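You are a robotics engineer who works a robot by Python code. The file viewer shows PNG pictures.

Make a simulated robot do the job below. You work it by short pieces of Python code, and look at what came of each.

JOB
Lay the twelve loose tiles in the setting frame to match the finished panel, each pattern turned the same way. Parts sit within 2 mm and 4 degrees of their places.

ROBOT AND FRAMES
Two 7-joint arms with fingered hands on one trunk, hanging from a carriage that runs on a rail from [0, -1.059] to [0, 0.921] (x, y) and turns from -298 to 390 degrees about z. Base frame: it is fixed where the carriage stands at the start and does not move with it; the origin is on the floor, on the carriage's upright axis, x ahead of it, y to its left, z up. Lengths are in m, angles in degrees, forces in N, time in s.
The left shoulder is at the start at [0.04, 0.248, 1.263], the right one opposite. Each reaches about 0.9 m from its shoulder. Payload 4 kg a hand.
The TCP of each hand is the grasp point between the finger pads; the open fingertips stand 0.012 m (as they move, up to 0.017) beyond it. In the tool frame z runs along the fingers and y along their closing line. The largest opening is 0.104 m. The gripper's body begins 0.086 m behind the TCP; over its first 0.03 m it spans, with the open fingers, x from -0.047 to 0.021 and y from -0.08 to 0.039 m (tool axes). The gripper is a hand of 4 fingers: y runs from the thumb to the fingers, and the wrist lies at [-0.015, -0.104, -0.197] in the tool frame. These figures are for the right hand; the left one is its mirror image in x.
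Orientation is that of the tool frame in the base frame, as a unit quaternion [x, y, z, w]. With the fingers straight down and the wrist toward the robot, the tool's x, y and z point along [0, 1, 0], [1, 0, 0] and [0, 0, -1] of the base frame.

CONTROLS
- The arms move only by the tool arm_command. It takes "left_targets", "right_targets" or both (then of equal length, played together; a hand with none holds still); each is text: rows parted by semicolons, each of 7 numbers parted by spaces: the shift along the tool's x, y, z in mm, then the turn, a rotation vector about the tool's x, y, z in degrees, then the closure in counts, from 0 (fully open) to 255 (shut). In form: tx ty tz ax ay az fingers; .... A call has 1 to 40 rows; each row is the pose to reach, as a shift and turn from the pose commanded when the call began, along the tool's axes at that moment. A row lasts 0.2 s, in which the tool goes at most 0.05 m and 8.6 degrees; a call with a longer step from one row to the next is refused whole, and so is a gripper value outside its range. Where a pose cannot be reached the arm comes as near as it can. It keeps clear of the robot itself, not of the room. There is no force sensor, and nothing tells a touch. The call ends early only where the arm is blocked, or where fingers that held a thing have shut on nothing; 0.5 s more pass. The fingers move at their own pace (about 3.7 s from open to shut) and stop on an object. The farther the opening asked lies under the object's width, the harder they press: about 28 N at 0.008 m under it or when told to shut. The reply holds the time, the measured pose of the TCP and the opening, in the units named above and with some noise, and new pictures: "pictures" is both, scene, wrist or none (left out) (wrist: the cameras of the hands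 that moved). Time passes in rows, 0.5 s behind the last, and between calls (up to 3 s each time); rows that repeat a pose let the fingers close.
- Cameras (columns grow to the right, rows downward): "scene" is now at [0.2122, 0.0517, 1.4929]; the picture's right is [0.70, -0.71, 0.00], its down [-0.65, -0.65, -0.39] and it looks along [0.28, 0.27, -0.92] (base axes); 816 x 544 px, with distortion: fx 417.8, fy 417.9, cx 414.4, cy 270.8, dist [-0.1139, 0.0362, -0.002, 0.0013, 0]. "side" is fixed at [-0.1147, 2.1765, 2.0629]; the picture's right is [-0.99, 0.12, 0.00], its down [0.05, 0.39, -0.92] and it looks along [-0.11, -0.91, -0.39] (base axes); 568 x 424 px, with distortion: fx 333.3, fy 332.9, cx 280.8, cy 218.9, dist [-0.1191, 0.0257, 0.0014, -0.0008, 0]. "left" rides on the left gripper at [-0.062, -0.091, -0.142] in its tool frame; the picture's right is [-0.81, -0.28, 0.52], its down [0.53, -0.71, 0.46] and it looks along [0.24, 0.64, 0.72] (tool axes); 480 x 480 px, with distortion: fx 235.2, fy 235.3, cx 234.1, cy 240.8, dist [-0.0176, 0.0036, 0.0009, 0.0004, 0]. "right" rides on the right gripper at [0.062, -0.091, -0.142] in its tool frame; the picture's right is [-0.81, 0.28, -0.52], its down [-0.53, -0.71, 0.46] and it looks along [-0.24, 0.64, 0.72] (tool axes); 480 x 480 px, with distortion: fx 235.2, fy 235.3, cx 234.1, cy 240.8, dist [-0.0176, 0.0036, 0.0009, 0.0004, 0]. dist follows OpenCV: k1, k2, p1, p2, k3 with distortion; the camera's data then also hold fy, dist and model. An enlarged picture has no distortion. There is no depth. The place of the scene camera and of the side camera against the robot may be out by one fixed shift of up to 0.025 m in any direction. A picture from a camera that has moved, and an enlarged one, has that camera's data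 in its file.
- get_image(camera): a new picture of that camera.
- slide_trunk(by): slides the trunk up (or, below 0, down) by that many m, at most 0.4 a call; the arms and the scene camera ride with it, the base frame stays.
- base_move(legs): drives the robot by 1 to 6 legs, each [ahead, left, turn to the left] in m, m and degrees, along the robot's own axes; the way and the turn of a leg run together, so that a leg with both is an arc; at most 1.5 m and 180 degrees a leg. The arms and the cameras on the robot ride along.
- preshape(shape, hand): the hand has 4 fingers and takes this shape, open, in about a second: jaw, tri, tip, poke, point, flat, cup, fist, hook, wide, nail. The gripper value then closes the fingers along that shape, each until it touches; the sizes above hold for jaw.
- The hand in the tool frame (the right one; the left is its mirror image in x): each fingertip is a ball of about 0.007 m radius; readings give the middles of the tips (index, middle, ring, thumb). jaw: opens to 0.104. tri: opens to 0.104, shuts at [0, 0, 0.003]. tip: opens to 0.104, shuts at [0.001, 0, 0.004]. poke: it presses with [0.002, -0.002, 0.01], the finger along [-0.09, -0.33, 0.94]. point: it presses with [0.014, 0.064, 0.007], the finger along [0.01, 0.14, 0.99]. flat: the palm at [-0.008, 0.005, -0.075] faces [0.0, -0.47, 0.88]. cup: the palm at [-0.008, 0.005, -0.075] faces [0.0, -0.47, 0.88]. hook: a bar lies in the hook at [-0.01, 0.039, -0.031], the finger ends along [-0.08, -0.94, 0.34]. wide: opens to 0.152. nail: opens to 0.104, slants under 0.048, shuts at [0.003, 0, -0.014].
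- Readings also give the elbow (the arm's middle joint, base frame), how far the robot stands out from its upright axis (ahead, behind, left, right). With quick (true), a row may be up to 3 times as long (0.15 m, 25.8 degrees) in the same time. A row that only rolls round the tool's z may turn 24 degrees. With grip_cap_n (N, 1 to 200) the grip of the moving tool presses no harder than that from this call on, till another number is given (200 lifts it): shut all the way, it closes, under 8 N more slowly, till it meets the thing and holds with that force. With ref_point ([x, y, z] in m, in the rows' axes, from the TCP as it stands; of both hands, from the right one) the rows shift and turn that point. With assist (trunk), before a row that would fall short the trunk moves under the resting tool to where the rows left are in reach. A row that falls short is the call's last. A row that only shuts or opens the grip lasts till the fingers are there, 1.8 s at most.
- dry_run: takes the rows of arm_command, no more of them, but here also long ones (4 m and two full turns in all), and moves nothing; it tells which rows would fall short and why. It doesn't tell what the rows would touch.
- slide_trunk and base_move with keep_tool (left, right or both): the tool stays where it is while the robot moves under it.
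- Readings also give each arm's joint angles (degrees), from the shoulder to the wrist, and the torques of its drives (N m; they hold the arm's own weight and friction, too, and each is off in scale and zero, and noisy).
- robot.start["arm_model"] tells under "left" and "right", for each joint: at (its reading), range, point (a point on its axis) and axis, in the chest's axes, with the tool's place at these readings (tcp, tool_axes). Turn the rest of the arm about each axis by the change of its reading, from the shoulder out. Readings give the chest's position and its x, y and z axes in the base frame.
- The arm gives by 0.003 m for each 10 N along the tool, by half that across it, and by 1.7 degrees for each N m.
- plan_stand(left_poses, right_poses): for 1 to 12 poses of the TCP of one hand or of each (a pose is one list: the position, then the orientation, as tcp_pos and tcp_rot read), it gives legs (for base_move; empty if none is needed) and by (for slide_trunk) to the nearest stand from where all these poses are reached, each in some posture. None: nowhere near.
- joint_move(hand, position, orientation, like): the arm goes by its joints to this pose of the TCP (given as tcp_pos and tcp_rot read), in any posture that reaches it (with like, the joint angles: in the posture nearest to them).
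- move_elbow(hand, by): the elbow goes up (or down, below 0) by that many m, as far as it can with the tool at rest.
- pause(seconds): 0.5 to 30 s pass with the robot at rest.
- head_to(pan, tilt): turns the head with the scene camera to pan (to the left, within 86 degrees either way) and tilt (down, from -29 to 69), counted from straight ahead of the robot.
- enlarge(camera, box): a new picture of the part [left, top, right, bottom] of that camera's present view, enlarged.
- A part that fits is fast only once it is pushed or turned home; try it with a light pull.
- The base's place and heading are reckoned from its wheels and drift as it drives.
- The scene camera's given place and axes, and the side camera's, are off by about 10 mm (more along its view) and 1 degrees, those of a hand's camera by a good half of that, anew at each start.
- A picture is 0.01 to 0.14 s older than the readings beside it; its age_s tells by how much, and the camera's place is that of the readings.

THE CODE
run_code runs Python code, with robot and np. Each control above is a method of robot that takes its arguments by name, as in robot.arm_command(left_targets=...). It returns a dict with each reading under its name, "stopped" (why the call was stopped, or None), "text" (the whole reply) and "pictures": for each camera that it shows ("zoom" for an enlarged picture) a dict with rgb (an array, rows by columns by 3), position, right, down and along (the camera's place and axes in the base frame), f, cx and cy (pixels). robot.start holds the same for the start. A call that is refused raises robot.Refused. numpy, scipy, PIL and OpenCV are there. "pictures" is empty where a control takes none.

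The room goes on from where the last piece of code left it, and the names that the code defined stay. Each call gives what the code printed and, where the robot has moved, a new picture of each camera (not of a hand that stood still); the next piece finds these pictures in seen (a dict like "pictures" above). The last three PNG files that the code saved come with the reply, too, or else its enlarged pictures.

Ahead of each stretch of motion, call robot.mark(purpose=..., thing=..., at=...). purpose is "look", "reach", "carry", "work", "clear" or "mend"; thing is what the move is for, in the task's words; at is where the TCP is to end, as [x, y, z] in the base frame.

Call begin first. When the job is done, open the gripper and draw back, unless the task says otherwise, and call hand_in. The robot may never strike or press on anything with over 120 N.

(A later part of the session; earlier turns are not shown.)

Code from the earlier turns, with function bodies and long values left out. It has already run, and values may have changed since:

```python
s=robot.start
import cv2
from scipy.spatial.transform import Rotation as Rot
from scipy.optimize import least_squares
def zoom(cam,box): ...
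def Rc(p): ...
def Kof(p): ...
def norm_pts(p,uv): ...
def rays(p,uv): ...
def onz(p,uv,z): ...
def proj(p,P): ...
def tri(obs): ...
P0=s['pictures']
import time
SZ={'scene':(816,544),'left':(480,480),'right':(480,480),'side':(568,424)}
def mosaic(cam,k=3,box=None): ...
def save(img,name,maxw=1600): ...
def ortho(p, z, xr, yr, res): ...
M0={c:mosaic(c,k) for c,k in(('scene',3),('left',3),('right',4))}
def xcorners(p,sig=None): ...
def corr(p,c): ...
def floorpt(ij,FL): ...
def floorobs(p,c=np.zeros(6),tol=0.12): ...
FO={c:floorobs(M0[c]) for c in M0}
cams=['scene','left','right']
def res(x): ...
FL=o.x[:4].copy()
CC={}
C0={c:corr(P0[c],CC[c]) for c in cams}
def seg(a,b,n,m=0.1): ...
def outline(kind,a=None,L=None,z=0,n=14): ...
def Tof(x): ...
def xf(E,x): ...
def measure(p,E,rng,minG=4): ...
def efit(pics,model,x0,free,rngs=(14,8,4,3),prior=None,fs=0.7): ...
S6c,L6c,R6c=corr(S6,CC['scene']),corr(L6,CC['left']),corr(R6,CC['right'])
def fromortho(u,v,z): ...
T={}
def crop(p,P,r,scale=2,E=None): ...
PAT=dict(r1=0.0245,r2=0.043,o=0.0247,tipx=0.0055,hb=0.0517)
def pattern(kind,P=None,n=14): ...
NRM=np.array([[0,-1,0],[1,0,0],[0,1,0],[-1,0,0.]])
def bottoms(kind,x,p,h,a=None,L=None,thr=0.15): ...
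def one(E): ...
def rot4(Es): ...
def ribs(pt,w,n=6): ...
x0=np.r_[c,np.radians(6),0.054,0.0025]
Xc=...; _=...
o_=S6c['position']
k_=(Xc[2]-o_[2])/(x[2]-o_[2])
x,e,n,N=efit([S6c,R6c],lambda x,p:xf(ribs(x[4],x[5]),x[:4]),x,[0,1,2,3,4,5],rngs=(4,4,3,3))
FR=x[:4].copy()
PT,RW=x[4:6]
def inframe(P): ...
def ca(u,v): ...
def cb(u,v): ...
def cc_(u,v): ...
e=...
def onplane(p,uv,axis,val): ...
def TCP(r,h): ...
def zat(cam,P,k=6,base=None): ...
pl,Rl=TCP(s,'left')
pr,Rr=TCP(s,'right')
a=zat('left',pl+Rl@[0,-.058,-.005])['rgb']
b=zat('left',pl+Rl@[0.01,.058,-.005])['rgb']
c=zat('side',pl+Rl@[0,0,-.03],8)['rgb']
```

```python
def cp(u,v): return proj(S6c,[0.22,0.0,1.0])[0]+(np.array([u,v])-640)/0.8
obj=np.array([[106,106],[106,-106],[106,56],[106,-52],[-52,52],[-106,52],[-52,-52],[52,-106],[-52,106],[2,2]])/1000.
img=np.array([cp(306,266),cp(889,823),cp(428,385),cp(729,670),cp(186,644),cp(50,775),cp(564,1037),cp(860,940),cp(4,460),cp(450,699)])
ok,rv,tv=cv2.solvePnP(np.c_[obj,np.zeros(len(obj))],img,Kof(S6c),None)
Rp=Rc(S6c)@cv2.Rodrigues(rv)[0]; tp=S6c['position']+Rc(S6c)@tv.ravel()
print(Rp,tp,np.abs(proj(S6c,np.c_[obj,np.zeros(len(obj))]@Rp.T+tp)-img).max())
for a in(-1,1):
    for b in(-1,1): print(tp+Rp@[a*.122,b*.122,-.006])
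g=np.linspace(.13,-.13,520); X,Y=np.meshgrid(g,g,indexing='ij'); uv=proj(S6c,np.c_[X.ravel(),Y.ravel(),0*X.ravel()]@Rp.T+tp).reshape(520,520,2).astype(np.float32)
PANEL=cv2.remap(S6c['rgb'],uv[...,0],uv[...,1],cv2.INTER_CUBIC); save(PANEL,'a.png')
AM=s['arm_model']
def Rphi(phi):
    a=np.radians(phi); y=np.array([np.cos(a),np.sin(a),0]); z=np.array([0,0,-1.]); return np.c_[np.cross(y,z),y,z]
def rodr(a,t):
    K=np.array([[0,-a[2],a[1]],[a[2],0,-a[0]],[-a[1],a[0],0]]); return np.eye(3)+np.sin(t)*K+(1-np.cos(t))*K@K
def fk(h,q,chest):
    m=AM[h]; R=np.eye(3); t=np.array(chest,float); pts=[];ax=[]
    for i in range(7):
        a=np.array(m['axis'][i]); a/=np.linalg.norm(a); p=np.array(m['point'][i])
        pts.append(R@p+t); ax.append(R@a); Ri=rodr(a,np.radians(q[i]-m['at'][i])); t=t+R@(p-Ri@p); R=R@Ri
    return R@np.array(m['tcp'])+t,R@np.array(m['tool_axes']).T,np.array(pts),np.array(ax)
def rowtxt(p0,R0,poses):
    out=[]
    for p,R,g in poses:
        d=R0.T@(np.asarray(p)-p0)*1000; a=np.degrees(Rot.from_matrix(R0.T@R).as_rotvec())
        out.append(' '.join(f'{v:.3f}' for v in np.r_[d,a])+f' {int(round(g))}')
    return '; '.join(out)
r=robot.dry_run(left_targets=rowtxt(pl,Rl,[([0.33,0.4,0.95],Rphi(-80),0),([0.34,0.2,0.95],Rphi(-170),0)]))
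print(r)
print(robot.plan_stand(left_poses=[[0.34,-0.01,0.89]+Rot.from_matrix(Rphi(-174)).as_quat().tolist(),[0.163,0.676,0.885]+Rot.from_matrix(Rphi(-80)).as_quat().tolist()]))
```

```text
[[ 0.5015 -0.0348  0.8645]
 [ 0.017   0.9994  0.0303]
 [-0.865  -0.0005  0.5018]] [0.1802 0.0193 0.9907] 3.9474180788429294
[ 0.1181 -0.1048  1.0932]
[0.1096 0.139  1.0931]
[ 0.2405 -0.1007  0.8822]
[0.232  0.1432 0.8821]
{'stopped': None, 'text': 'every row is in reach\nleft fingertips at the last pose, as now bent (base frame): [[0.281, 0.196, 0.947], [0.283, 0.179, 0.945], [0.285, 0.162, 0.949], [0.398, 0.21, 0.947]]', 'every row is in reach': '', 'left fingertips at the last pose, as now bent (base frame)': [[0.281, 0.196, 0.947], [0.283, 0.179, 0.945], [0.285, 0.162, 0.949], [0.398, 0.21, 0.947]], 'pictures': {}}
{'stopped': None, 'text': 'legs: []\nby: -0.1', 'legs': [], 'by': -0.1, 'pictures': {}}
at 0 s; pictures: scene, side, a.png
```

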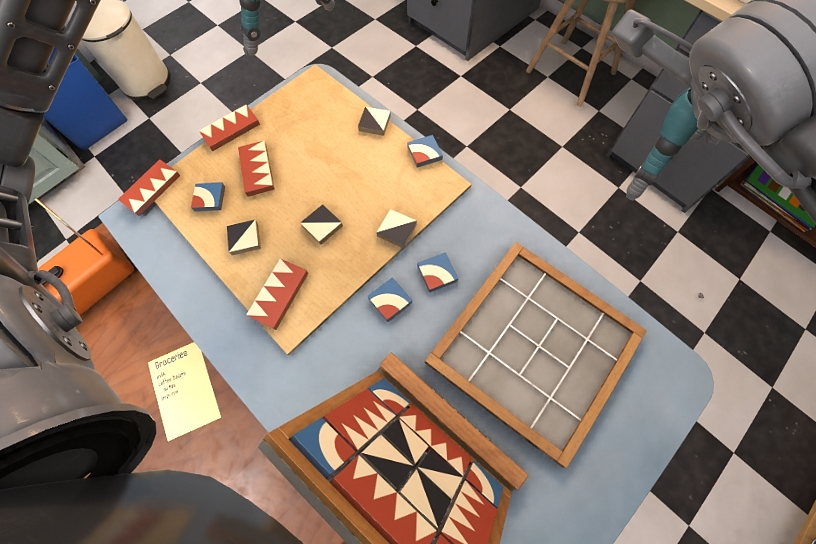

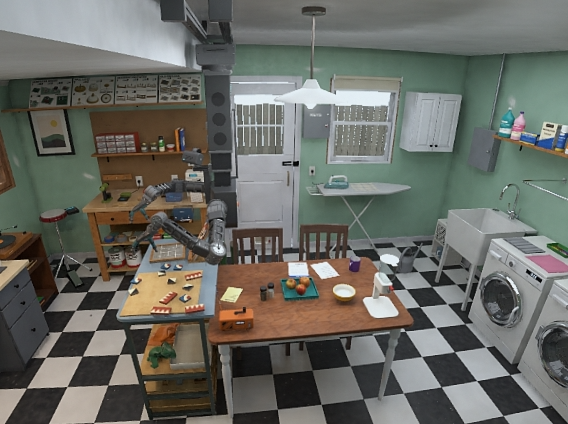

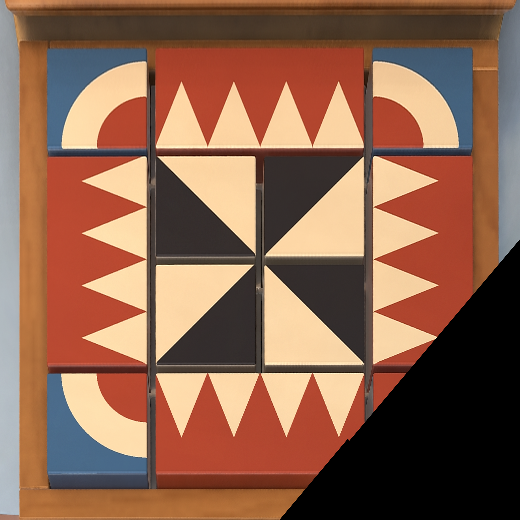

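```python
SD=mosaic('side',3,[0,180,568,424])
uv,ij=xcorners(SD),None
P=onz(SD,uv,0); ij=np.round((P[:,:2]-FL[1:3])/FL[0]); d=floorpt(ij,FL)-P; ok=(np.linalg.norm(P[:,:2]-SD['position'][:2],axis=1)<3.5)&(np.linalg.norm(d,axis=1)<.14)
o=least_squares(lambda c:(proj(corr(SD,c),floorpt(ij[ok],FL))-uv[ok]).ravel(),np.zeros(6),loss='soft_l1',f_scale=.3,x_scale=.01); CC['side']=o.x; print(ok.sum(),o.x,np.median(np.abs(o.fun)))
zs=corr(zoom('side',[105,200,245,340]),CC['side'])
print('aerial',tri([(zs,(412,249)),(C0['scene'],(37,199))]),tri([(zs,(428,322)),(C0['scene'],(102,254))]))
def ik(h,p,R,chest,q0,elb=None,w=0.02):
    q=np.array(q0,float); lo,hi=np.array(AM[h]['range']).T
    def r(q):
        t,Rt,pts,_=fk(h,q,chest)
        out=[t-p,0.2*Rot.from_matrix(Rt@R.T).as_rotvec()]
        out.append(w*(pts[3,2:3]-elb) if elb is not None else 2e-5*(q-q0))
        return np.concatenate(out)
    o=least_squares(r,np.clip(q,lo+1.01,hi-1.01),bounds=(lo+1,hi-1),x_scale=30,max_nfev=40)
    return o.x,np.linalg.norm(o.fun[:6])
q00=np.array(AM['left']['at'])
def cell(kind,k):
    loc={'E':(1.5,0),'C':(1.5,1.5),'M':(.5,.5)}[kind]; a=FR[3]+k*np.pi/2
    return FR[:3]+Rot.from_euler('z',a).apply([loc[0]*PT,loc[1]*PT,0]),a
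t=time.time()
for dz in(0,0.12):
    ch=np.array([0.0005,0,1.263+dz]); print('dz',dz)
    for nm,P in [(k,T[k][:3]) for k in('E1','E3','E4','C1','C3','C4')]+[('near',cell('E',2)[0]),('farR',cell('C',3)[0]),('nearR',cell('C',2)[0])]:
        row={}
        for rngs in(range(-30,121,30),range(-60,-211,-30)):
            q=q00
            for ph in rngs:
                q,e=ik('left',P,Rphi(ph),ch,q,elb=1.17+dz*.7); row[ph]=(q,e,fk('left',q,ch)[2][3])
        print(nm.ljust(6),' | '.join(f"{ph}:"+('X' if e>1e-3 else f"{q[4]:.0f},{q[5]:.0f},{q[6]:.0f} z{el[2]:.2f}") for ph,(q,e,el) in sorted(row.items())))
print(time.time()-t)
```

```text
32 [-0.0083  0.0069 -0.0075 -0.0034  0.0125 -0.0081] 0.036950856294708956
aerial (array([0.0377, 0.6525, 1.0079]), [0.0007, 0.0007]) (array([0.0185, 0.6557, 0.8392]), [0.0009, 0.0009])
dz 0
E1     -210:X | -180:X | -150:X | -120:97,-110,-154 z1.17 | -90:110,-99,-128 z1.17 | -60:117,-81,-101 z1.17 | -30:113,-60,-72 z1.17 | 0:93,-43,-31 z1.17 | 30:55,-42,26 z1.17 | 60:35,-60,70 z1.17 | 90:34,-81,100 z1.17 | 120:43,-97,124 z1.17
E3     -210:X | -180:X | -150:X | -120:94,-109,-152 z1.17 | -90:106,-100,-130 z1.17 | -60:113,-86,-108 z1.17 | -30:109,-71,-83 z1.16 | 0:95,-55,-51 z1.14 | 30:67,-47,-6 z1.13 | 60:36,-55,43 z1.13 | 90:24,-75,82 z1.14 | 120:31,-94,114 z1.16
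E4     -210:73,-110,-150 z1.17 | -180:86,-103,-132 z1.17 | -150:93,-94,-117 z1.17 | -120:97,-83,-101 z1.17 | -90:94,-72,-84 z1.16 | -60:83,-66,-64 z1.13 | -30:X | 0:X | 30:X | 60:X | 90:X | 120:-58,-111,84 z0.98
C1     -210:X | -180:87,-113,-171 z1.17 | -150:101,-107,-147 z1.17 | -120:114,-94,-119 z1.17 | -90:117,-74,-92 z1.17 | -60:108,-53,-59 z1.17 | -30:78,-43,-11 z1.16 | 0:45,-47,45 z1.17 | 30:33,-68,82 z1.17 | 60:37,-87,109 z1.17 | 90:47,-101,131 z1.17 | 120:61,-109,151 z1.17
C3     -210:91,-104,-139 z1.17 | -180:100,-94,-121 z1.17 | -150:104,-81,-102 z1.17 | -120:103,-66,-82 z1.17 | -90:91,-51,-55 z1.17 | -60:62,-40,-12 z1.17 | -30:23,-47,43 z1.17 | 0:X | 30:16,-97,123 z1.17 | 60:39,-110,154 z1.17 | 90:X | 120:X
C4     -210:X | -180:X | -150:89,-110,-154 z1.17 | -120:101,-102,-133 z1.17 | -90:108,-90,-113 z1.17 | -60:110,-75,-92 z1.17 | -30:100,-61,-65 z1.15 | 0:78,-49,-28 z1.14 | 30:45,-49,20 z1.13 | 60:21,-66,66 z1.14 | 90:22,-88,104 z1.16 | 120:37,-104,135 z1.17
near   -210:104,-99,-129 z1.17 | -180:111,-86,-108 z1.17 | -150:111,-69,-85 z1.17 | -120:100,-51,-55 z1.17 | -90:71,-40,-9 z1.17 | -60:35,-52,39 z1.13 | -30:21,-71,83 z1.16 | 0:28,-93,116 z1.17 | 30:44,-107,143 z1.17 | 60:62,-113,167 z1.17 | 90:X | 120:X
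farR   -210:X | -180:X | -150:118,-88,-112 z1.17 | -120:118,-64,-80 z1.17 | -90:100,-44,-39 z1.17 | -60:63,-40,18 z1.17 | -30:39,-56,65 z1.17 | 0:36,-76,95 z1.17 | 30:43,-93,118 z1.17 | 60:54,-103,137 z1.17 | 90:66,-109,154 z1.17 | 120:X
nearR  -210:106,-100,-131 z1.17 | -180:114,-86,-109 z1.17 | -150:113,-68,-84 z1.17 | -120:101,-49,-51 z1.17 | -90:69,-39,-1 z1.17 | -60:37,-50,53 z1.17 | -30:27,-72,89 z1.17 | 0:34,-92,116 z1.17 | 30:48,-105,141 z1.17 | 60:64,-112,164 z1.17 | 90:X | 120:X
dz 0.12
E1     -210:X | -180:X | -150:X | -120:X | -90:X | -60:120,-77,-117 z1.24 | -30:121,-53,-88 z1.25 | 0:103,-30,-45 z1.25 | 30:47,-28,32 z1.25 | 60:24,-48,80 z1.25 | 90:27,-69,108 z1.25 | 120:41,-83,129 z1.25
E3     -210:X | -180:X | -150:X | -120:95,-96,-161 z1.25 | -90:108,-89,-142 z1.25 | -60:116,-77,-121 z1.25 | -30:117,-59,-97 z1.25 | 0:107,-39,-65 z1.25 | 30:65,-26,-4 z1.25 | 60:21,-38,62 z1.25 | 90:15,-62,98 z1.25 | 120:26,-81,124 z1.25
E4     -210:63,-96,-152 z1.25 | -180:76,-90,-137 z1.25 | -150:85,-82,-124 z1.25 | -120:90,-71,-109 z1.25 | -90:90,-58,-93 z1.25 | -60:81,-44,-71 z1.25 | -30:59,-45,-49 z1.21 | 0:19,-33,7 z1.23 | 30:-24,-58,89 z1.25 | 60:-18,-87,116 z1.22 | 90:4,-107,147 z1.20 | 120:X
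C1     -210:X | -180:X | -150:X | -120:X | -90:132,-67,-109 z1.25 | -60:104,-51,-72 z1.22 | -30:76,-35,-22 z1.21 | 0:35,-34,54 z1.25 | 30:24,-56,92 z1.25 | 60:33,-74,116 z1.25 | 90:48,-86,135 z1.25 | 120:66,-92,150 z1.25
C3     -210:85,-91,-145 z1.25 | -180:95,-82,-129 z1.25 | -150:101,-70,-112 z1.25 | -120:101,-55,-92 z1.25 | -90:91,-38,-65 z1.25 | -60:56,-33,-22 z1.22 | -30:12,-38,34 z1.21 | 0:-9,-60,73 z1.18 | 30:-7,-87,108 z1.18 | 60:21,-103,149 z1.21 | 90:39,-109,171 z1.20 | 120:X
C4     -210:X | -180:X | -150:85,-97,-160 z1.25 | -120:98,-90,-142 z1.25 | -90:107,-80,-124 z1.25 | -60:111,-65,-103 z1.25 | -30:101,-50,-77 z1.24 | 0:80,-29,-34 z1.25 | 30:27,-31,39 z1.25 | 60:6,-53,86 z1.25 | 90:12,-77,116 z1.25 | 120:30,-92,142 z1.25
near   -210:103,-88,-139 z1.25 | -180:111,-76,-119 z1.25 | -150:113,-59,-97 z1.25 | -120:104,-40,-68 z1.25 | -90:66,-26,-11 z1.25 | -60:25,-46,22 z1.15 | -30:2,-63,63 z1.14 | 0:17,-83,121 z1.24 | 30:36,-94,146 z1.25 | 60:56,-99,167 z1.25 | 90:X | 120:X
farR   -210:X | -180:X | -150:X | -120:140,-58,-100 z1.25 | -90:117,-33,-58 z1.25 | -60:61,-25,19 z1.25 | -30:30,-43,75 z1.25 | 0:31,-63,103 z1.25 | 30:43,-78,123 z1.25 | 60:61,-86,137 z1.25 | 90:X | 120:X
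nearR  -210:111,-89,-144 z1.25 | -180:119,-77,-122 z1.25 | -150:120,-59,-98 z1.25 | -120:109,-38,-66 z1.25 | -90:66,-25,-2 z1.25 | -60:24,-46,38 z1.17 | -30:12,-64,86 z1.20 | 0:28,-80,124 z1.25 | 30:45,-91,145 z1.25 | 60:63,-96,163 z1.25 | 90:44,-114,171 z1.17 | 120:X
5.906219244003296
at 0 s; pictures: 160_zoom.png, 161_zoom.png, 162_zoom.png
```

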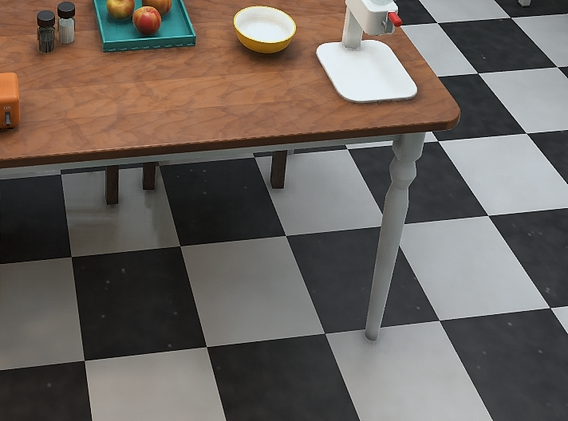

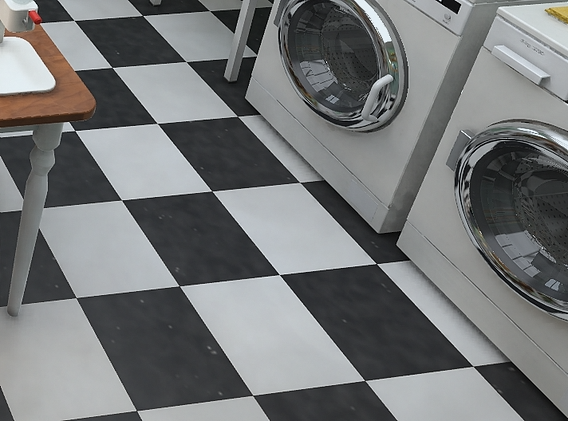

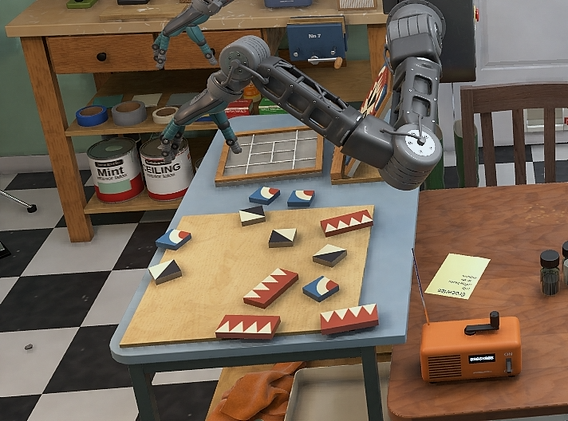

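```python
HE={}
for h in('left','right'):
    p_,R_=TCP(s,h); HE[h]=(Rphi(0).T@(P0[h]['position']-p_),Rphi(0).T@Rc(P0[h]))
def vcam(h,p,R):
    q=dict(P0[h]); q['position']=np.asarray(p)+R@HE[h][0]; q['right'],q['down'],q['along']=(R@HE[h][1]).T; return corr(q,CC[h])
cor=xf(np.array([[a*.11,b*.11,0.01,1,0,0] for a,b in((1,1),(1,-1),(-1,-1),(-1,1))]),FR)[:,:3]
ims=[]
for p,ph in(([0.56,-0.33,1.03],75),([0.56,-0.32,1.05],90),([0.50,-0.33,1.02],70),([0.62,-0.30,1.03],100)):
    q=vcam('right',p,Rphi(ph)); im=P0['right']['rgb'].copy(); cv2.polylines(im,[proj(q,cor).astype(np.int32)],True,(255,0,0),2); ims.append(im)
    print(p,ph,q['position'],robot.dry_run(right_targets=rowtxt(pr,Rr,[(p,Rphi(ph),0)]))['text'][:60])
save(np.hstack(ims),'a.png',1920)
ims=[]
for kind in'CE':
    q=vcam('left',[0,0,1.002],Rphi(0)); im=P0['left']['rgb'].copy()
    for u in proj(q,xf(np.vstack(outline(kind)),[0,0,1,0])[:,:3]): cv2.circle(im,(int(u[0]),int(u[1])),1,(255,0,0),-1)
    ims.append(im)
save(np.hstack(ims),'b.png')
```

```text
[0.56, -0.33, 1.03] 75 [ 0.4797 -0.4052  1.1727] right hand would fall short: row 1 (row 1: joint 7 at its en
[0.56, -0.32, 1.05] 90 [ 0.5019 -0.4134  1.1927] right hand would fall short: row 1 (row 1: joint 7 at its en
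[0.5, -0.33, 1.02] 70 [ 0.4134 -0.3979  1.1627] right hand would fall short: row 1 (row 1: joint 7 at its en
[0.62, -0.3, 1.03] 100 [ 0.579  -0.4021  1.1727] right hand would fall short: row 1 (row 1: joint 7 at its en
at 0 s; pictures: scene, side, a.png, b.png
```

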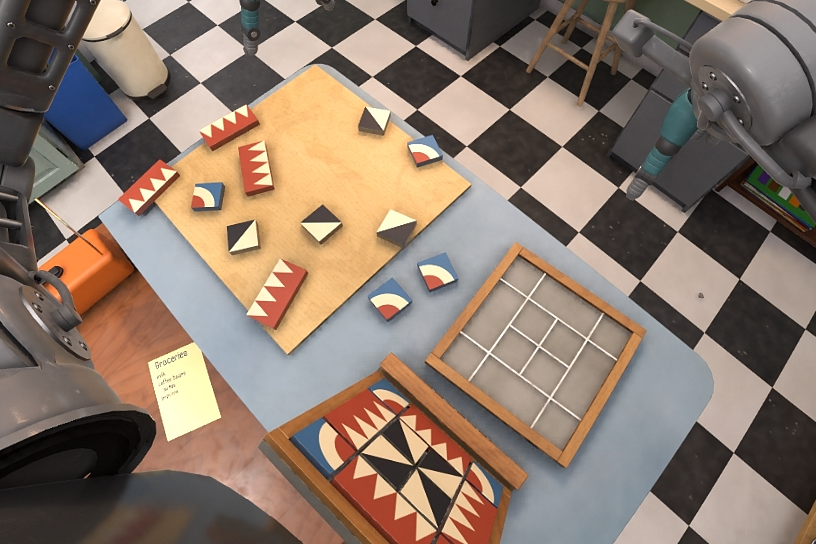

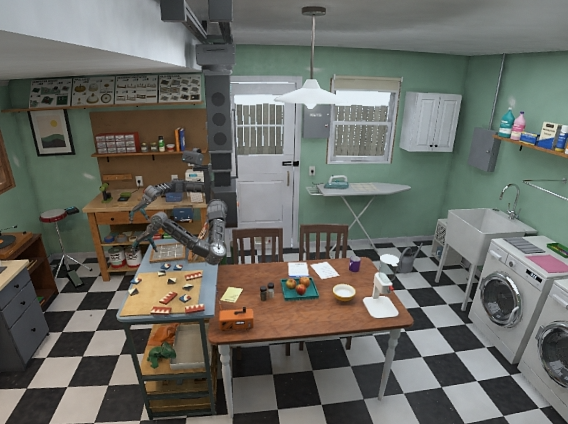

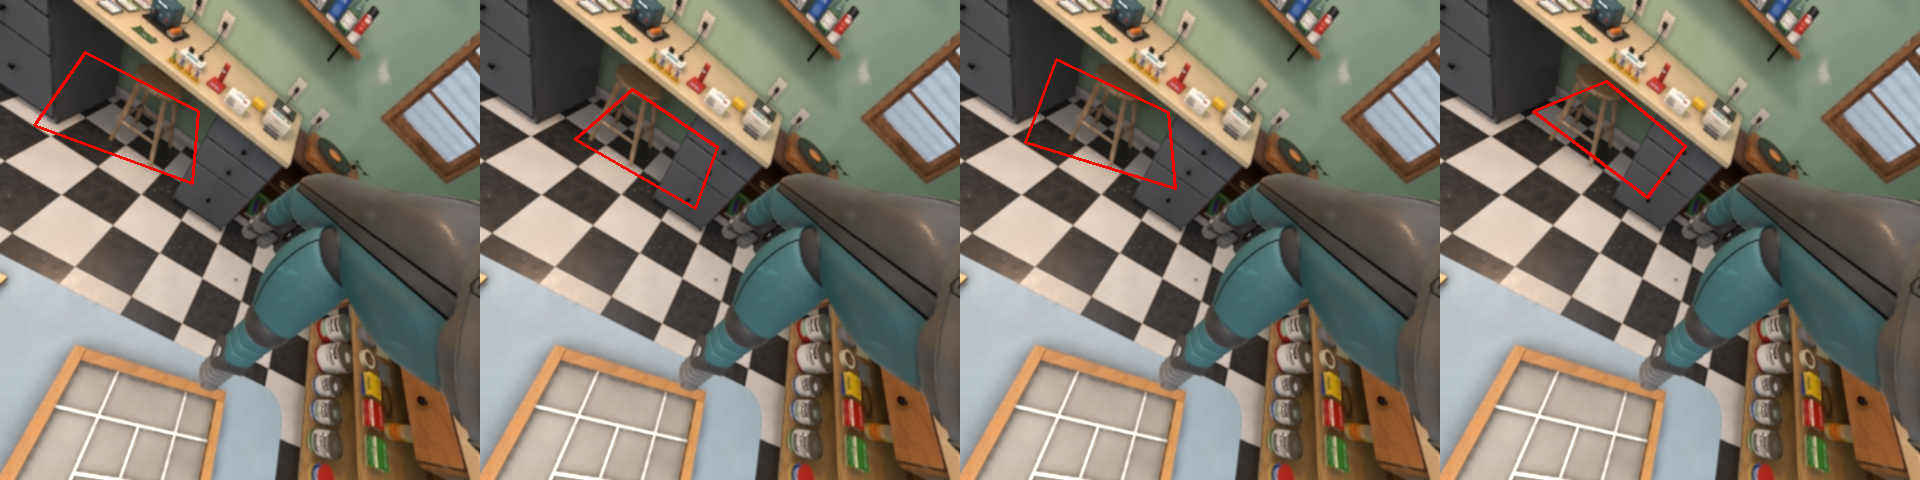

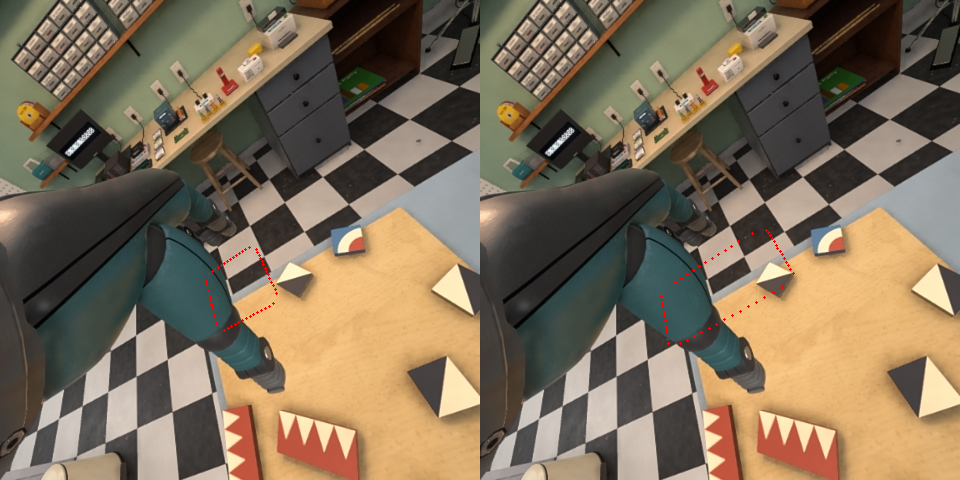

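```python
ch0=np.array([0.0,0,1.263]); qr0=np.array(AM['right']['at']); lo,hi=np.array(AM['right']['range']).T
def cost(q):
    t,R,pts,_=fk('right',q,ch0); c=vcam('right',t,R); uv=proj(c,cor)
    tips=t+np.array([[0,.07,0],[0,-.065,0],[0,.05,-.08],[.062,-.09,-.14]])@R.T
    h=lambda v:np.maximum(v,0)
    return np.r_[h(25-uv[:,0])/5,h(25-uv[:,1])/5,h(uv[:,0]-225)/5,h(uv[:,1]-450)/5,h(tips[:,1]+0.26)*200,h(0.96-tips[:,2])*200,h(1.15-pts[3,2])*100,
       (q-qr0)/60,np.linalg.norm(c['position']-FR[:3])*8,np.degrees(Rot.from_matrix(R@Rphi(0).T).as_rotvec())/30]
for st in range(3):
    o=least_squares(cost,np.clip(qr0+np.random.randn(7)*20*(st>0),lo+16,hi-16),bounds=(lo+15,hi-15),x_scale=30)
    t,R,pts,_=fk('right',o.x,ch0); c=vcam('right',t,R)
    print(o.cost,o.x.round(),t,np.degrees(Rot.from_matrix(R@Rphi(0).T).as_rotvec()),R[:,2],c['position'],pts[3],proj(c,cor).round().tolist())
    print(robot.dry_run(right_targets=rowtxt(pr,Rr,[(t,R,0)]))['text'])
    if st==0: PARK=(t,Rot.from_matrix(R).as_matrix())
```

```text
8.390832235731706 [  73.   75.  -81.  110.  -73.   75. -128.] [ 0.4099 -0.2596  1.011 ] [ 30.1401  45.6716 -12.7836] [-0.6212  0.5277 -0.5793] [ 0.4569 -0.2859  1.1829] [ 0.1518 -0.553   1.2332] [[29.0, 134.0], [158.0, 136.0], [147.0, 296.0], [24.0, 275.0]]
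every row is in reach
right fingertips at the last pose, as now bent (base frame): [[0.45, -0.253, 0.969], [0.444, -0.267, 0.962], [0.44, -0.283, 0.958], [0.369, -0.259, 1.053]]
8.269181452415085 [  76.   80.  -85.  118.  -75.   75. -152.] [ 0.359  -0.2814  1.0021] [19.605  41.1259 12.9888] [-0.6754  0.2277 -0.7015] [ 0.382  -0.2901  1.1806] [ 0.1232 -0.5629  1.2444] [[105.0, 25.0], [225.0, 84.0], [137.0, 220.0], [24.0, 146.0]]
every row is in reach
right fingertips at the last pose, as now bent (base frame): [[0.399, -0.257, 0.968], [0.401, -0.272, 0.96], [0.405, -0.289, 0.956], [0.315, -0.3, 1.036]]
16.726620467721748 [  70.   20. -110.   38.  -14.  -53. -157.] [ 0.8426 -0.3433  0.9718] [ 57.7231 -61.7188 -59.859 ] [ 0.9771  0.1166 -0.178 ] [ 0.6981 -0.2573  1.0364] [ 0.3326 -0.3339  1.1479] [[226.0, 28.0], [95.0, 25.0], [61.0, 176.0], [160.0, 131.0]]
right hand would fall short: row 1 (row 1: joint 3, 5 at its end (1 is at the shoulder); short by 0.185 m and 38.0 degrees; another posture of the arm reaches the last pose; with assist the robot looks for a place from which the rows are in reach)
right fingertips at the last pose, as now bent (base frame): [[0.855, -0.399, 0.988], [0.854, -0.403, 0.971], [0.847, -0.407, 0.956], [0.836, -0.286, 0.961]]
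at 0 s; pictures: scene, side
```

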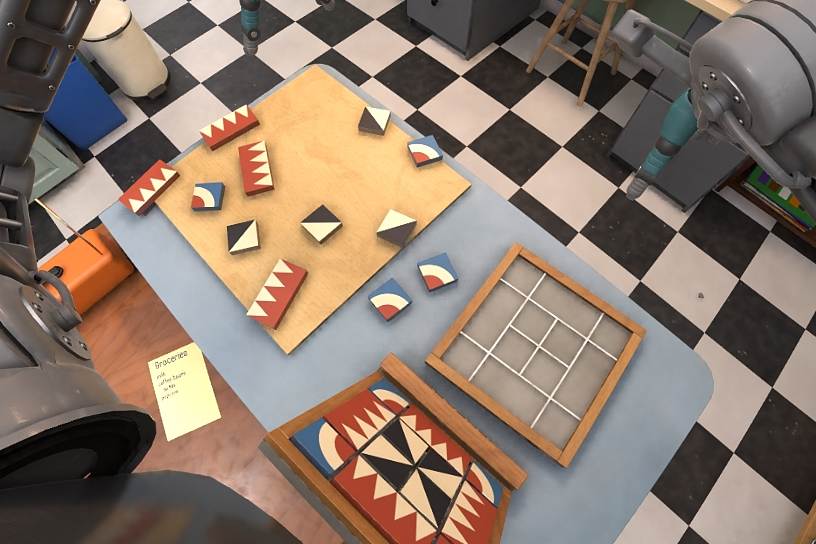

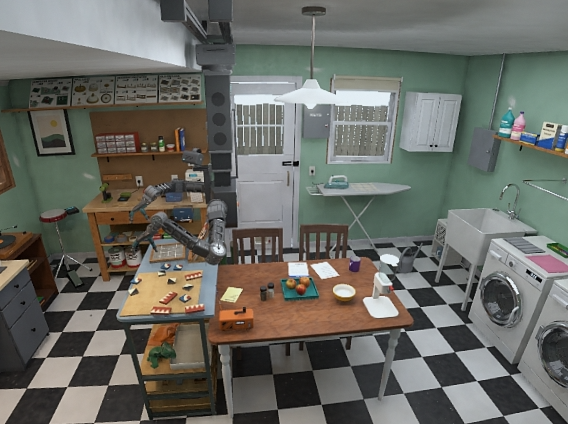

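```python
def cost2(q):
    t,R,pts,_=fk('right',q,ch0); c=vcam('right',t,R)
    return np.r_[cost(q),(c['position'][0]-0.63)*25,(c['position'][2]-1.10)*15]
o=least_squares(cost2,[73,75,-81,110,-73,75,-128.],bounds=(lo+15,hi-15),x_scale=30)
t,R,pts,_=fk('right',o.x,ch0); c=vcam('right',t,R)
print(o.cost,o.x.round(),t,np.degrees(Rot.from_matrix(R@Rphi(0).T).as_rotvec()),R[:,2],c['position'],pts[3],pts[5],proj(c,cor).round().tolist())
PARK=(t,Rot.from_matrix(R).as_matrix())
from scipy.spatial.transform import Slerp
from scipy.ndimage import gaussian_filter1d
CMD={'left':[np.array([0.4332,0.4848,1.1476]),Rphi(0),0],'right':[np.array([0.5788,0.0465,1.1477]),Rphi(0),0]}
PHI=0.
def ease(n):
    t=np.arange(1,n+1)/n; return t*t*(3-2*t)
def curve(p0,p1,ph0,ph1,zc=None,up=0.0,down=0.0,v=0.042,w=7.8,v0=0.008,v1=0.008,n=None):
    """flowing path: leaves straight up, arrives straight down; returns [(p,phi)] rows"""
    p0=np.array(p0,float);p1=np.array(p1,float); u=np.linspace(0,1,600)[:,None]
    a=p0+[0,0,up]; b=p1+[0,0,down]
    cp_=[p0,p0+(a-p0)*.6,a,b,p1+(b-p1)*.6,p1]; from math import comb
    B=[comb(5,i)*u**i*(1-u)**(5-i) for i in range(6)]
    P=sum(B[i]*cp_[i] for i in range(6)); f=(B[3]+B[4]+B[5])[:,0]; ph=ph0+(ph1-ph0)*f
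    ds=np.maximum(np.linalg.norm(np.diff(P,axis=0),axis=1),np.abs(np.diff(ph))*v/w)+1e-9; S=np.r_[0,np.cumsum(ds)]; Sm=(S[1:]+S[:-1])/2
    sp=np.minimum(v,np.minimum(np.sqrt(v0**2*.3+2*0.008*Sm),np.sqrt(v1**2*.3+2*0.008*(S[-1]-Sm))))
    tt=np.r_[0,np.cumsum(ds/sp)]; n=max(int(np.ceil(tt[-1])),n or 1); ti=np.arange(1,n+1)/n*tt[-1]
    return [(np.array([np.interp(t,tt,P[:,j]) for j in range(3)]),float(np.interp(t,tt,ph))) for t in ti]
LOG=[]
def brief(r):
    print('t',r.get('clock'),'stopped',r['stopped'],'tcp',r['left_tcp_pos'],'cmd',CMD['left'][0],'rot err',np.degrees(Rot.from_matrix(Rot.from_quat(r['left_tcp_rot']).as_matrix()@CMD['left'][1].T).as_rotvec()).round(2),'w',r['left_grip_width'])
    print('  tips',r['left_fingertips'],'\n  q',r['left_joint angles'],'elbow',r['left_elbow'],'chest',r['chest position'])
def go(L=None,Rr_=None,dry=False,**kw):
    global LAST
    args={}
    for h,rows in(('left',L),('right',Rr_)):
        if rows: args[h+'_targets']=rowtxt(CMD[h][0],CMD[h][1],rows)
    if dry: return robot.dry_run(**args)['text']
    r=robot.arm_command(**args,**kw)
    for h,rows in(('left',L),('right',Rr_)):
        if rows: CMD[h]=[np.array(rows[-1][0],float),rows[-1][1],rows[-1][2]]
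    LAST=r; LOG.append((r,[np.copy(a) for a in CMD['left']])); brief(r)
    if r['stopped']: print(r['text'])
    return r
ph=np.degrees(T['C1'][3]); ph=(ph+180)%360-180
goal=T['C1'][:3]+Rphi(ph)@[-0.002,0,0]+[0,0,0.030]
pa=curve(CMD['left'][0],goal,0,ph,down=0.05,n=16); n=len(pa)
L=[(p,Rphi(a),85*min(1,(i+1)/10)) for i,(p,a) in enumerate(pa)]
sl=Slerp([0,1],Rot.from_matrix([CMD['right'][1],PARK[1]]))
RR=[(CMD['right'][0]+(PARK[0]-CMD['right'][0])*np.array([e,e,e*e]),sl(e).as_matrix(),0) for e in ease(n)]
print(n,ph,goal,go(L,RR,dry=True))
```

```text
10.148326795752057 [  65.   47.  -61.   71.  -82.   89. -137.] [ 0.5642 -0.2596  1.0104] [ 32.2586  45.3778 -13.8922] [-0.6033  0.5618 -0.566 ] [ 0.6101 -0.2918  1.1816] [ 0.2637 -0.4692  1.1772] [ 0.6055 -0.3829  1.1923] [[25.0, 240.0], [143.0, 252.0], [138.0, 399.0], [25.0, 369.0]]
16 -25.032640899609305 [0.5621 0.3636 0.9127] every row is in reach
left fingertips at the last pose, as now bent (base frame): [[0.612, 0.334, 0.91], [0.62, 0.348, 0.909], [0.628, 0.363, 0.913], [0.509, 0.388, 0.911]]
right fingertips at the last pose, as now bent (base frame): [[0.605, -0.253, 0.969], [0.598, -0.267, 0.961], [0.593, -0.283, 0.957], [0.523, -0.259, 1.052]]
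at 0 s; pictures: scene, side
```

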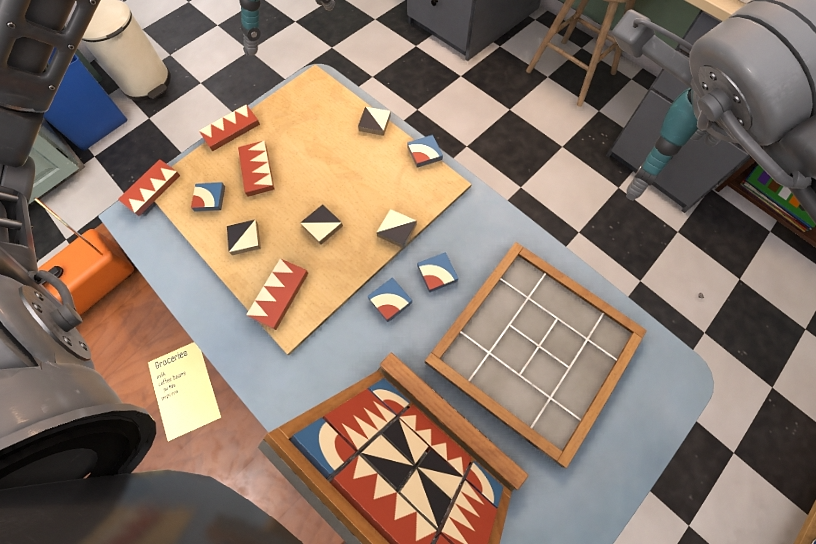

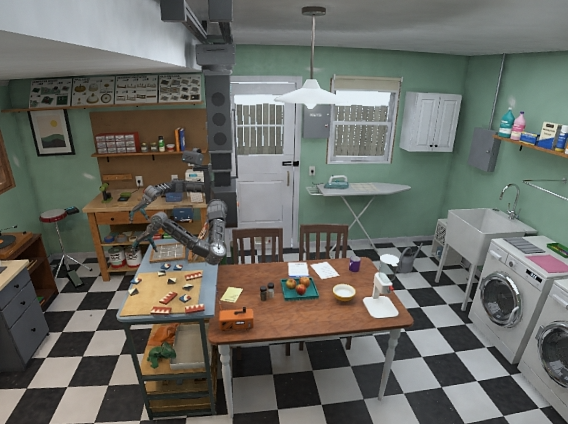

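```python
robot.mark(purpose='reach',thing='blue corner tile',at=goal.tolist())
r=robot.preshape(shape='tri',hand='left'); brief(r)
r=go(L,RR); PHI=ph
print(r['text'])
```

```text
t 0.9 stopped None tcp [0.4329, 0.4849, 1.1477] cmd [0.4332 0.4848 1.1476] rot err [-0.08 -0.08  0.08] w 0.1023
  tips [[-0.0082, 0.0579, 0.0035], [0.0094, 0.059, 0.0037], [0.025, -0.007, -0.0518], [0.0, -0.0583, 0.002]] 
  q [-11.2, 66.1, 40.2, 120.1, 71.3, -89.0, 13.4] elbow [0.0408, 0.5502, 1.149] chest [0.0005, -0.0001, 1.2629]
t 4.6 stopped None tcp [0.5621, 0.364, 0.9121] cmd [0.5621 0.3636 0.9127] rot err [ 0.    0.   -0.03] w 0.0711
  tips [[-0.0072, 0.0406, 0.0037], [0.0095, 0.0413, 0.0036], [0.0253, -0.0068, -0.0547], [0.0, -0.0417, 0.0026]] 
  q [19.6, 55.2, -21.4, 97.7, 62.5, -59.1, -7.5] elbow [0.132, 0.5084, 1.0894] chest [0.0006, -0.0001, 1.263]
clock: 4.6
left_tcp_pos: [0.5621, 0.364, 0.9121]
left_tcp_rot: [0.844, 0.537, 0.0, 0.0]
left_grip_width: 0.0711
left_shape: tri
left_fingertips: [[-0.0072, 0.0406, 0.0037], [0.0095, 0.0413, 0.0036], [0.0253, -0.0068, -0.0547], [0.0, -0.0417, 0.0026]]
left_joint angles: [19.6, 55.2, -21.4, 97.7, 62.5, -59.1, -7.5]
left_joint torques: [11.39, 9.64, 8.65, 5.22, 0.02, 0.63, 0.17]
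left_elbow: [0.132, 0.5084, 1.0894]
right_tcp_pos: [0.5641, -0.2606, 1.0114]
right_tcp_rot: [0.703, 0.537, -0.078, -0.459]
right_grip_width: 0.1037
right_shape: jaw
right_fingertips: [[0.006, 0.0581, 0.0033], [-0.0118, 0.0592, 0.003], [-0.0275, 0.0591, 0.0002], [0.001, -0.0585, 0.0028]]
right_joint angles: [67.5, 48.2, -64.7, 71.4, -80.1, 87.7, -137.2]
right_joint torques: [19.66, 3.77, 8.78, 0.28, 0.58, 0.03, -0.07]
right_elbow: [0.2647, -0.4711, 1.1843]
left joints allow a turn about the tool's z of: [160.0, -110.0]
right joints allow a turn about the tool's z of: [70.0, -30.0]
trunk travel left (down, up): [-0.545, 0.218]
robot x, y, heading: [-0.0009, -0.0003, 0.2]
stands out: [0.656, 0.094, 0.587, 0.547]
chest position: [0.0006, -0.0001, 1.263]
chest axes: [[1.0, 0.0, 0.0001], [0.0, 1.0, 0.0], [-0.0001, 0.0, 1.0]]
head pan, tilt: [44.8, 67.2]
at 5 s; pictures: scene, right, left, side
```

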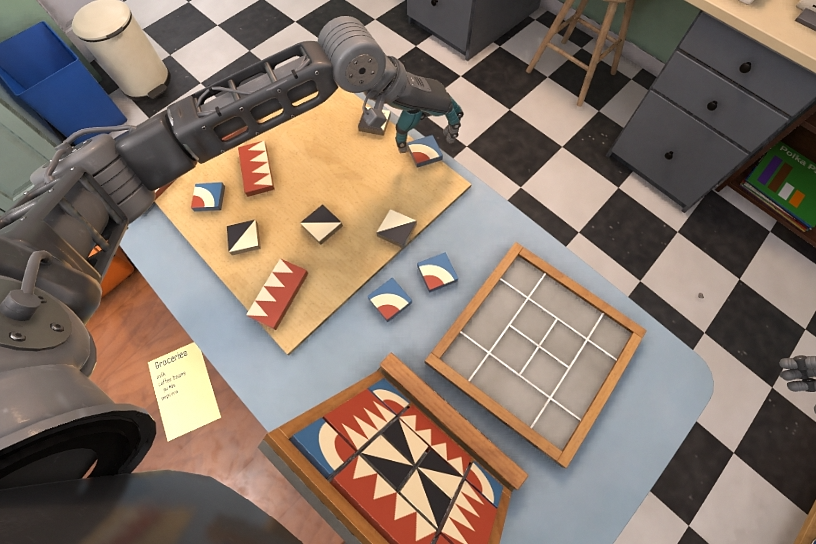

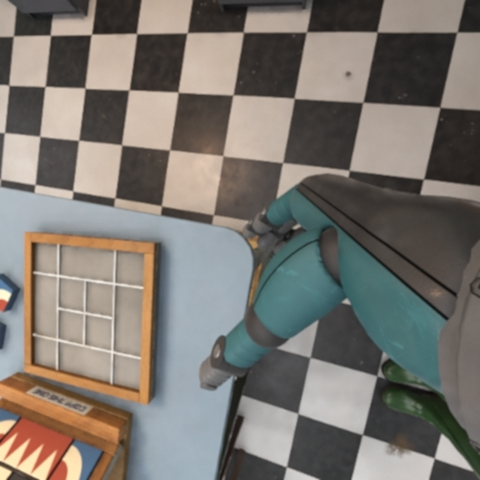

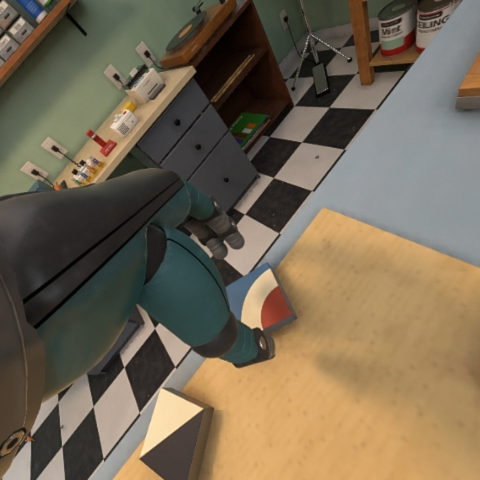

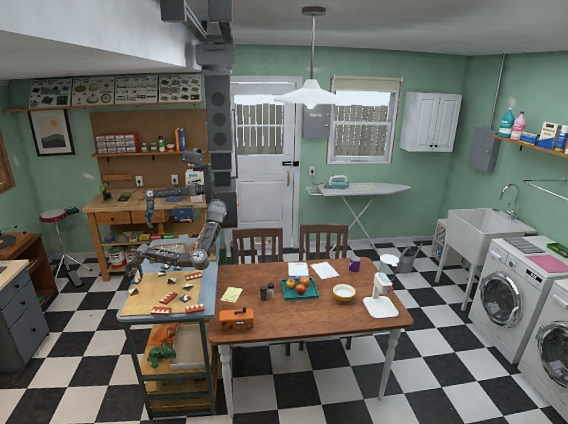

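```python
VIEWS=[dict(cam=c,p={k:v for k,v in M0[c].items() if k!='rgb'},uv=FO[c][0],ij=FO[c][1]) for c in cams]
def addview(c,k=3):
    m=mosaic(c,k); uv,ij=floorobs(m,CC[c],tol=0.04)
    if len(uv)>=6:
        o=least_squares(lambda x:(proj(corr(m,x),floorpt(ij,FL))-uv).ravel(),CC[c],loss='cauchy',f_scale=.3,x_scale=.01); e=np.linalg.norm(o.fun.reshape(-1,2),axis=1)
        VIEWS.append(dict(cam=c,p={k:v for k,v in m.items() if k!='rgb'},uv=uv[e<.6],ij=ij[e<.6])); print(c,(e<.6).sum(),len(e),np.degrees(o.x[:3]),o.x[3:]*1000)
    return m
M1={c:addview(c) for c in cams}
def BA(fixp=None):
    nV=len(VIEWS)
    def res(x):
        r=[]
        for j,v in enumerate(VIEWS):
            i=cams.index(v['cam']); d=x[22+6*j:28+6*j]
            r.append((proj(corr(v['p'],x[4+6*i:10+6*i]+d),floorpt(v['ij'],x[:4]))-v['uv']).ravel()/0.12)
            r.append(d[:3]/np.radians(.05)); r.append(d[3:]/0.0003)
        for i,c in enumerate(cams):
            cc=x[4+6*i:10+6*i]; r.append(cc[:3]/np.radians(.7)); r.append(cc[3:]/(0.015 if c=='scene' else .004))
        if fixp: r.append([(x[0]-fixp)/1e-6])
        return np.concatenate(r)
    o=least_squares(res,np.r_[FL,np.concatenate([CC[c] for c in cams]),np.zeros(6*nV)],x_scale=.01)
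    sd=np.sqrt(np.diag(np.linalg.inv(o.jac.T@o.jac)))
    print('cost',o.cost,'floor',o.x[:4]*1000,sd[:4]*1000)
    for i,c in enumerate(cams): print(c,np.degrees(o.x[4+6*i:7+6*i]),o.x[7+6*i:10+6*i]*1000,sd[7+6*i:10+6*i]*1000)
    for j,v in enumerate(VIEWS): d=o.x[22+6*j:28+6*j]; print('  ',v['cam'],np.degrees(d[:3]).round(3),(d[3:]*1000).round(2))
    return o.x
xb=BA()
pl,Rl=TCP(LAST,'left')
a=zat('right',[0.27,0.0,0.89],4); save(np.rot90(a['rgb'],2).copy(),'a.png')
zs=zat('scene',pl); zl=zat('left',pl+[0,0,-.01],2.5); zd=zat('side',pl,10)
def drawtips(p,r,off=np.zeros(3)):
    pl,Rl=TCP(r,'left'); im=p['rgb'].copy()
    for i in(0,1,3):
        P=pl+Rl@r['left_fingertips'][i]+off; u=proj(p,P)[0]; rad=0.007*p['f']/((P-p['position'])@p['along'])
        cv2.circle(im,(int(u[0]*16),int(u[1]*16)),int(rad*16),(0,255,0),1,cv2.LINE_AA,4)
    return im
def hs(ims,h=None):
    h=h or max(i.shape[0] for i in ims); return np.hstack([cv2.resize(i,(int(i.shape[1]*h/i.shape[0]),h),interpolation=cv2.INTER_CUBIC) for i in ims])
save(hs([drawtips(p,LAST) for p in(zs,zl)],720),'b.png',1900); save(hs([drawtips(zd,LAST)],800),'c.png')
```

```text
scene 27 27 [-0.7037  0.4407  0.5831] [-2.1396 13.6195 -3.687 ]
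left 12 12 [-0.1749 -0.2923  0.1319] [-2.0476 -1.2488  5.3901]
right 36 36 [ 0.5386 -0.4333  0.0993] [ 2.359   6.7055 -1.7645]
cost 73.70864328134928 floor [304.6321   9.6875 101.0997   2.1204] [0.203  0.9004 0.9877 1.0619]
scene [-0.7028  0.357   0.3864] [-0.4225 11.6005  1.0141] [0.5395 1.0258 1.1946]
left [-0.3001 -0.3358 -0.0088] [-2.7786  0.3485  8.4745] [0.9856 0.6198 1.0189]
right [ 0.5079 -0.498  -0.0973] [-0.1152  1.5419  1.3922] [0.8833 0.9938 0.8463]
   scene [-0.003 -0.001  0.001] [-0.    0.   -0.02]
   left [-0.018  0.054  0.013] [ 0.09  0.02 -0.05]
   right [ 0.021 -0.078  0.009] [-0.22 -0.25  0.05]
   scene [-0.     0.002  0.001] [0.   0.   0.03]
   left [ 0.017 -0.056 -0.013] [-0.11 -0.02  0.1 ]
   right [-0.018  0.076 -0.01 ] [ 0.21  0.26 -0.04]
at 5 s; pictures: a.png, b.png, c.png
```

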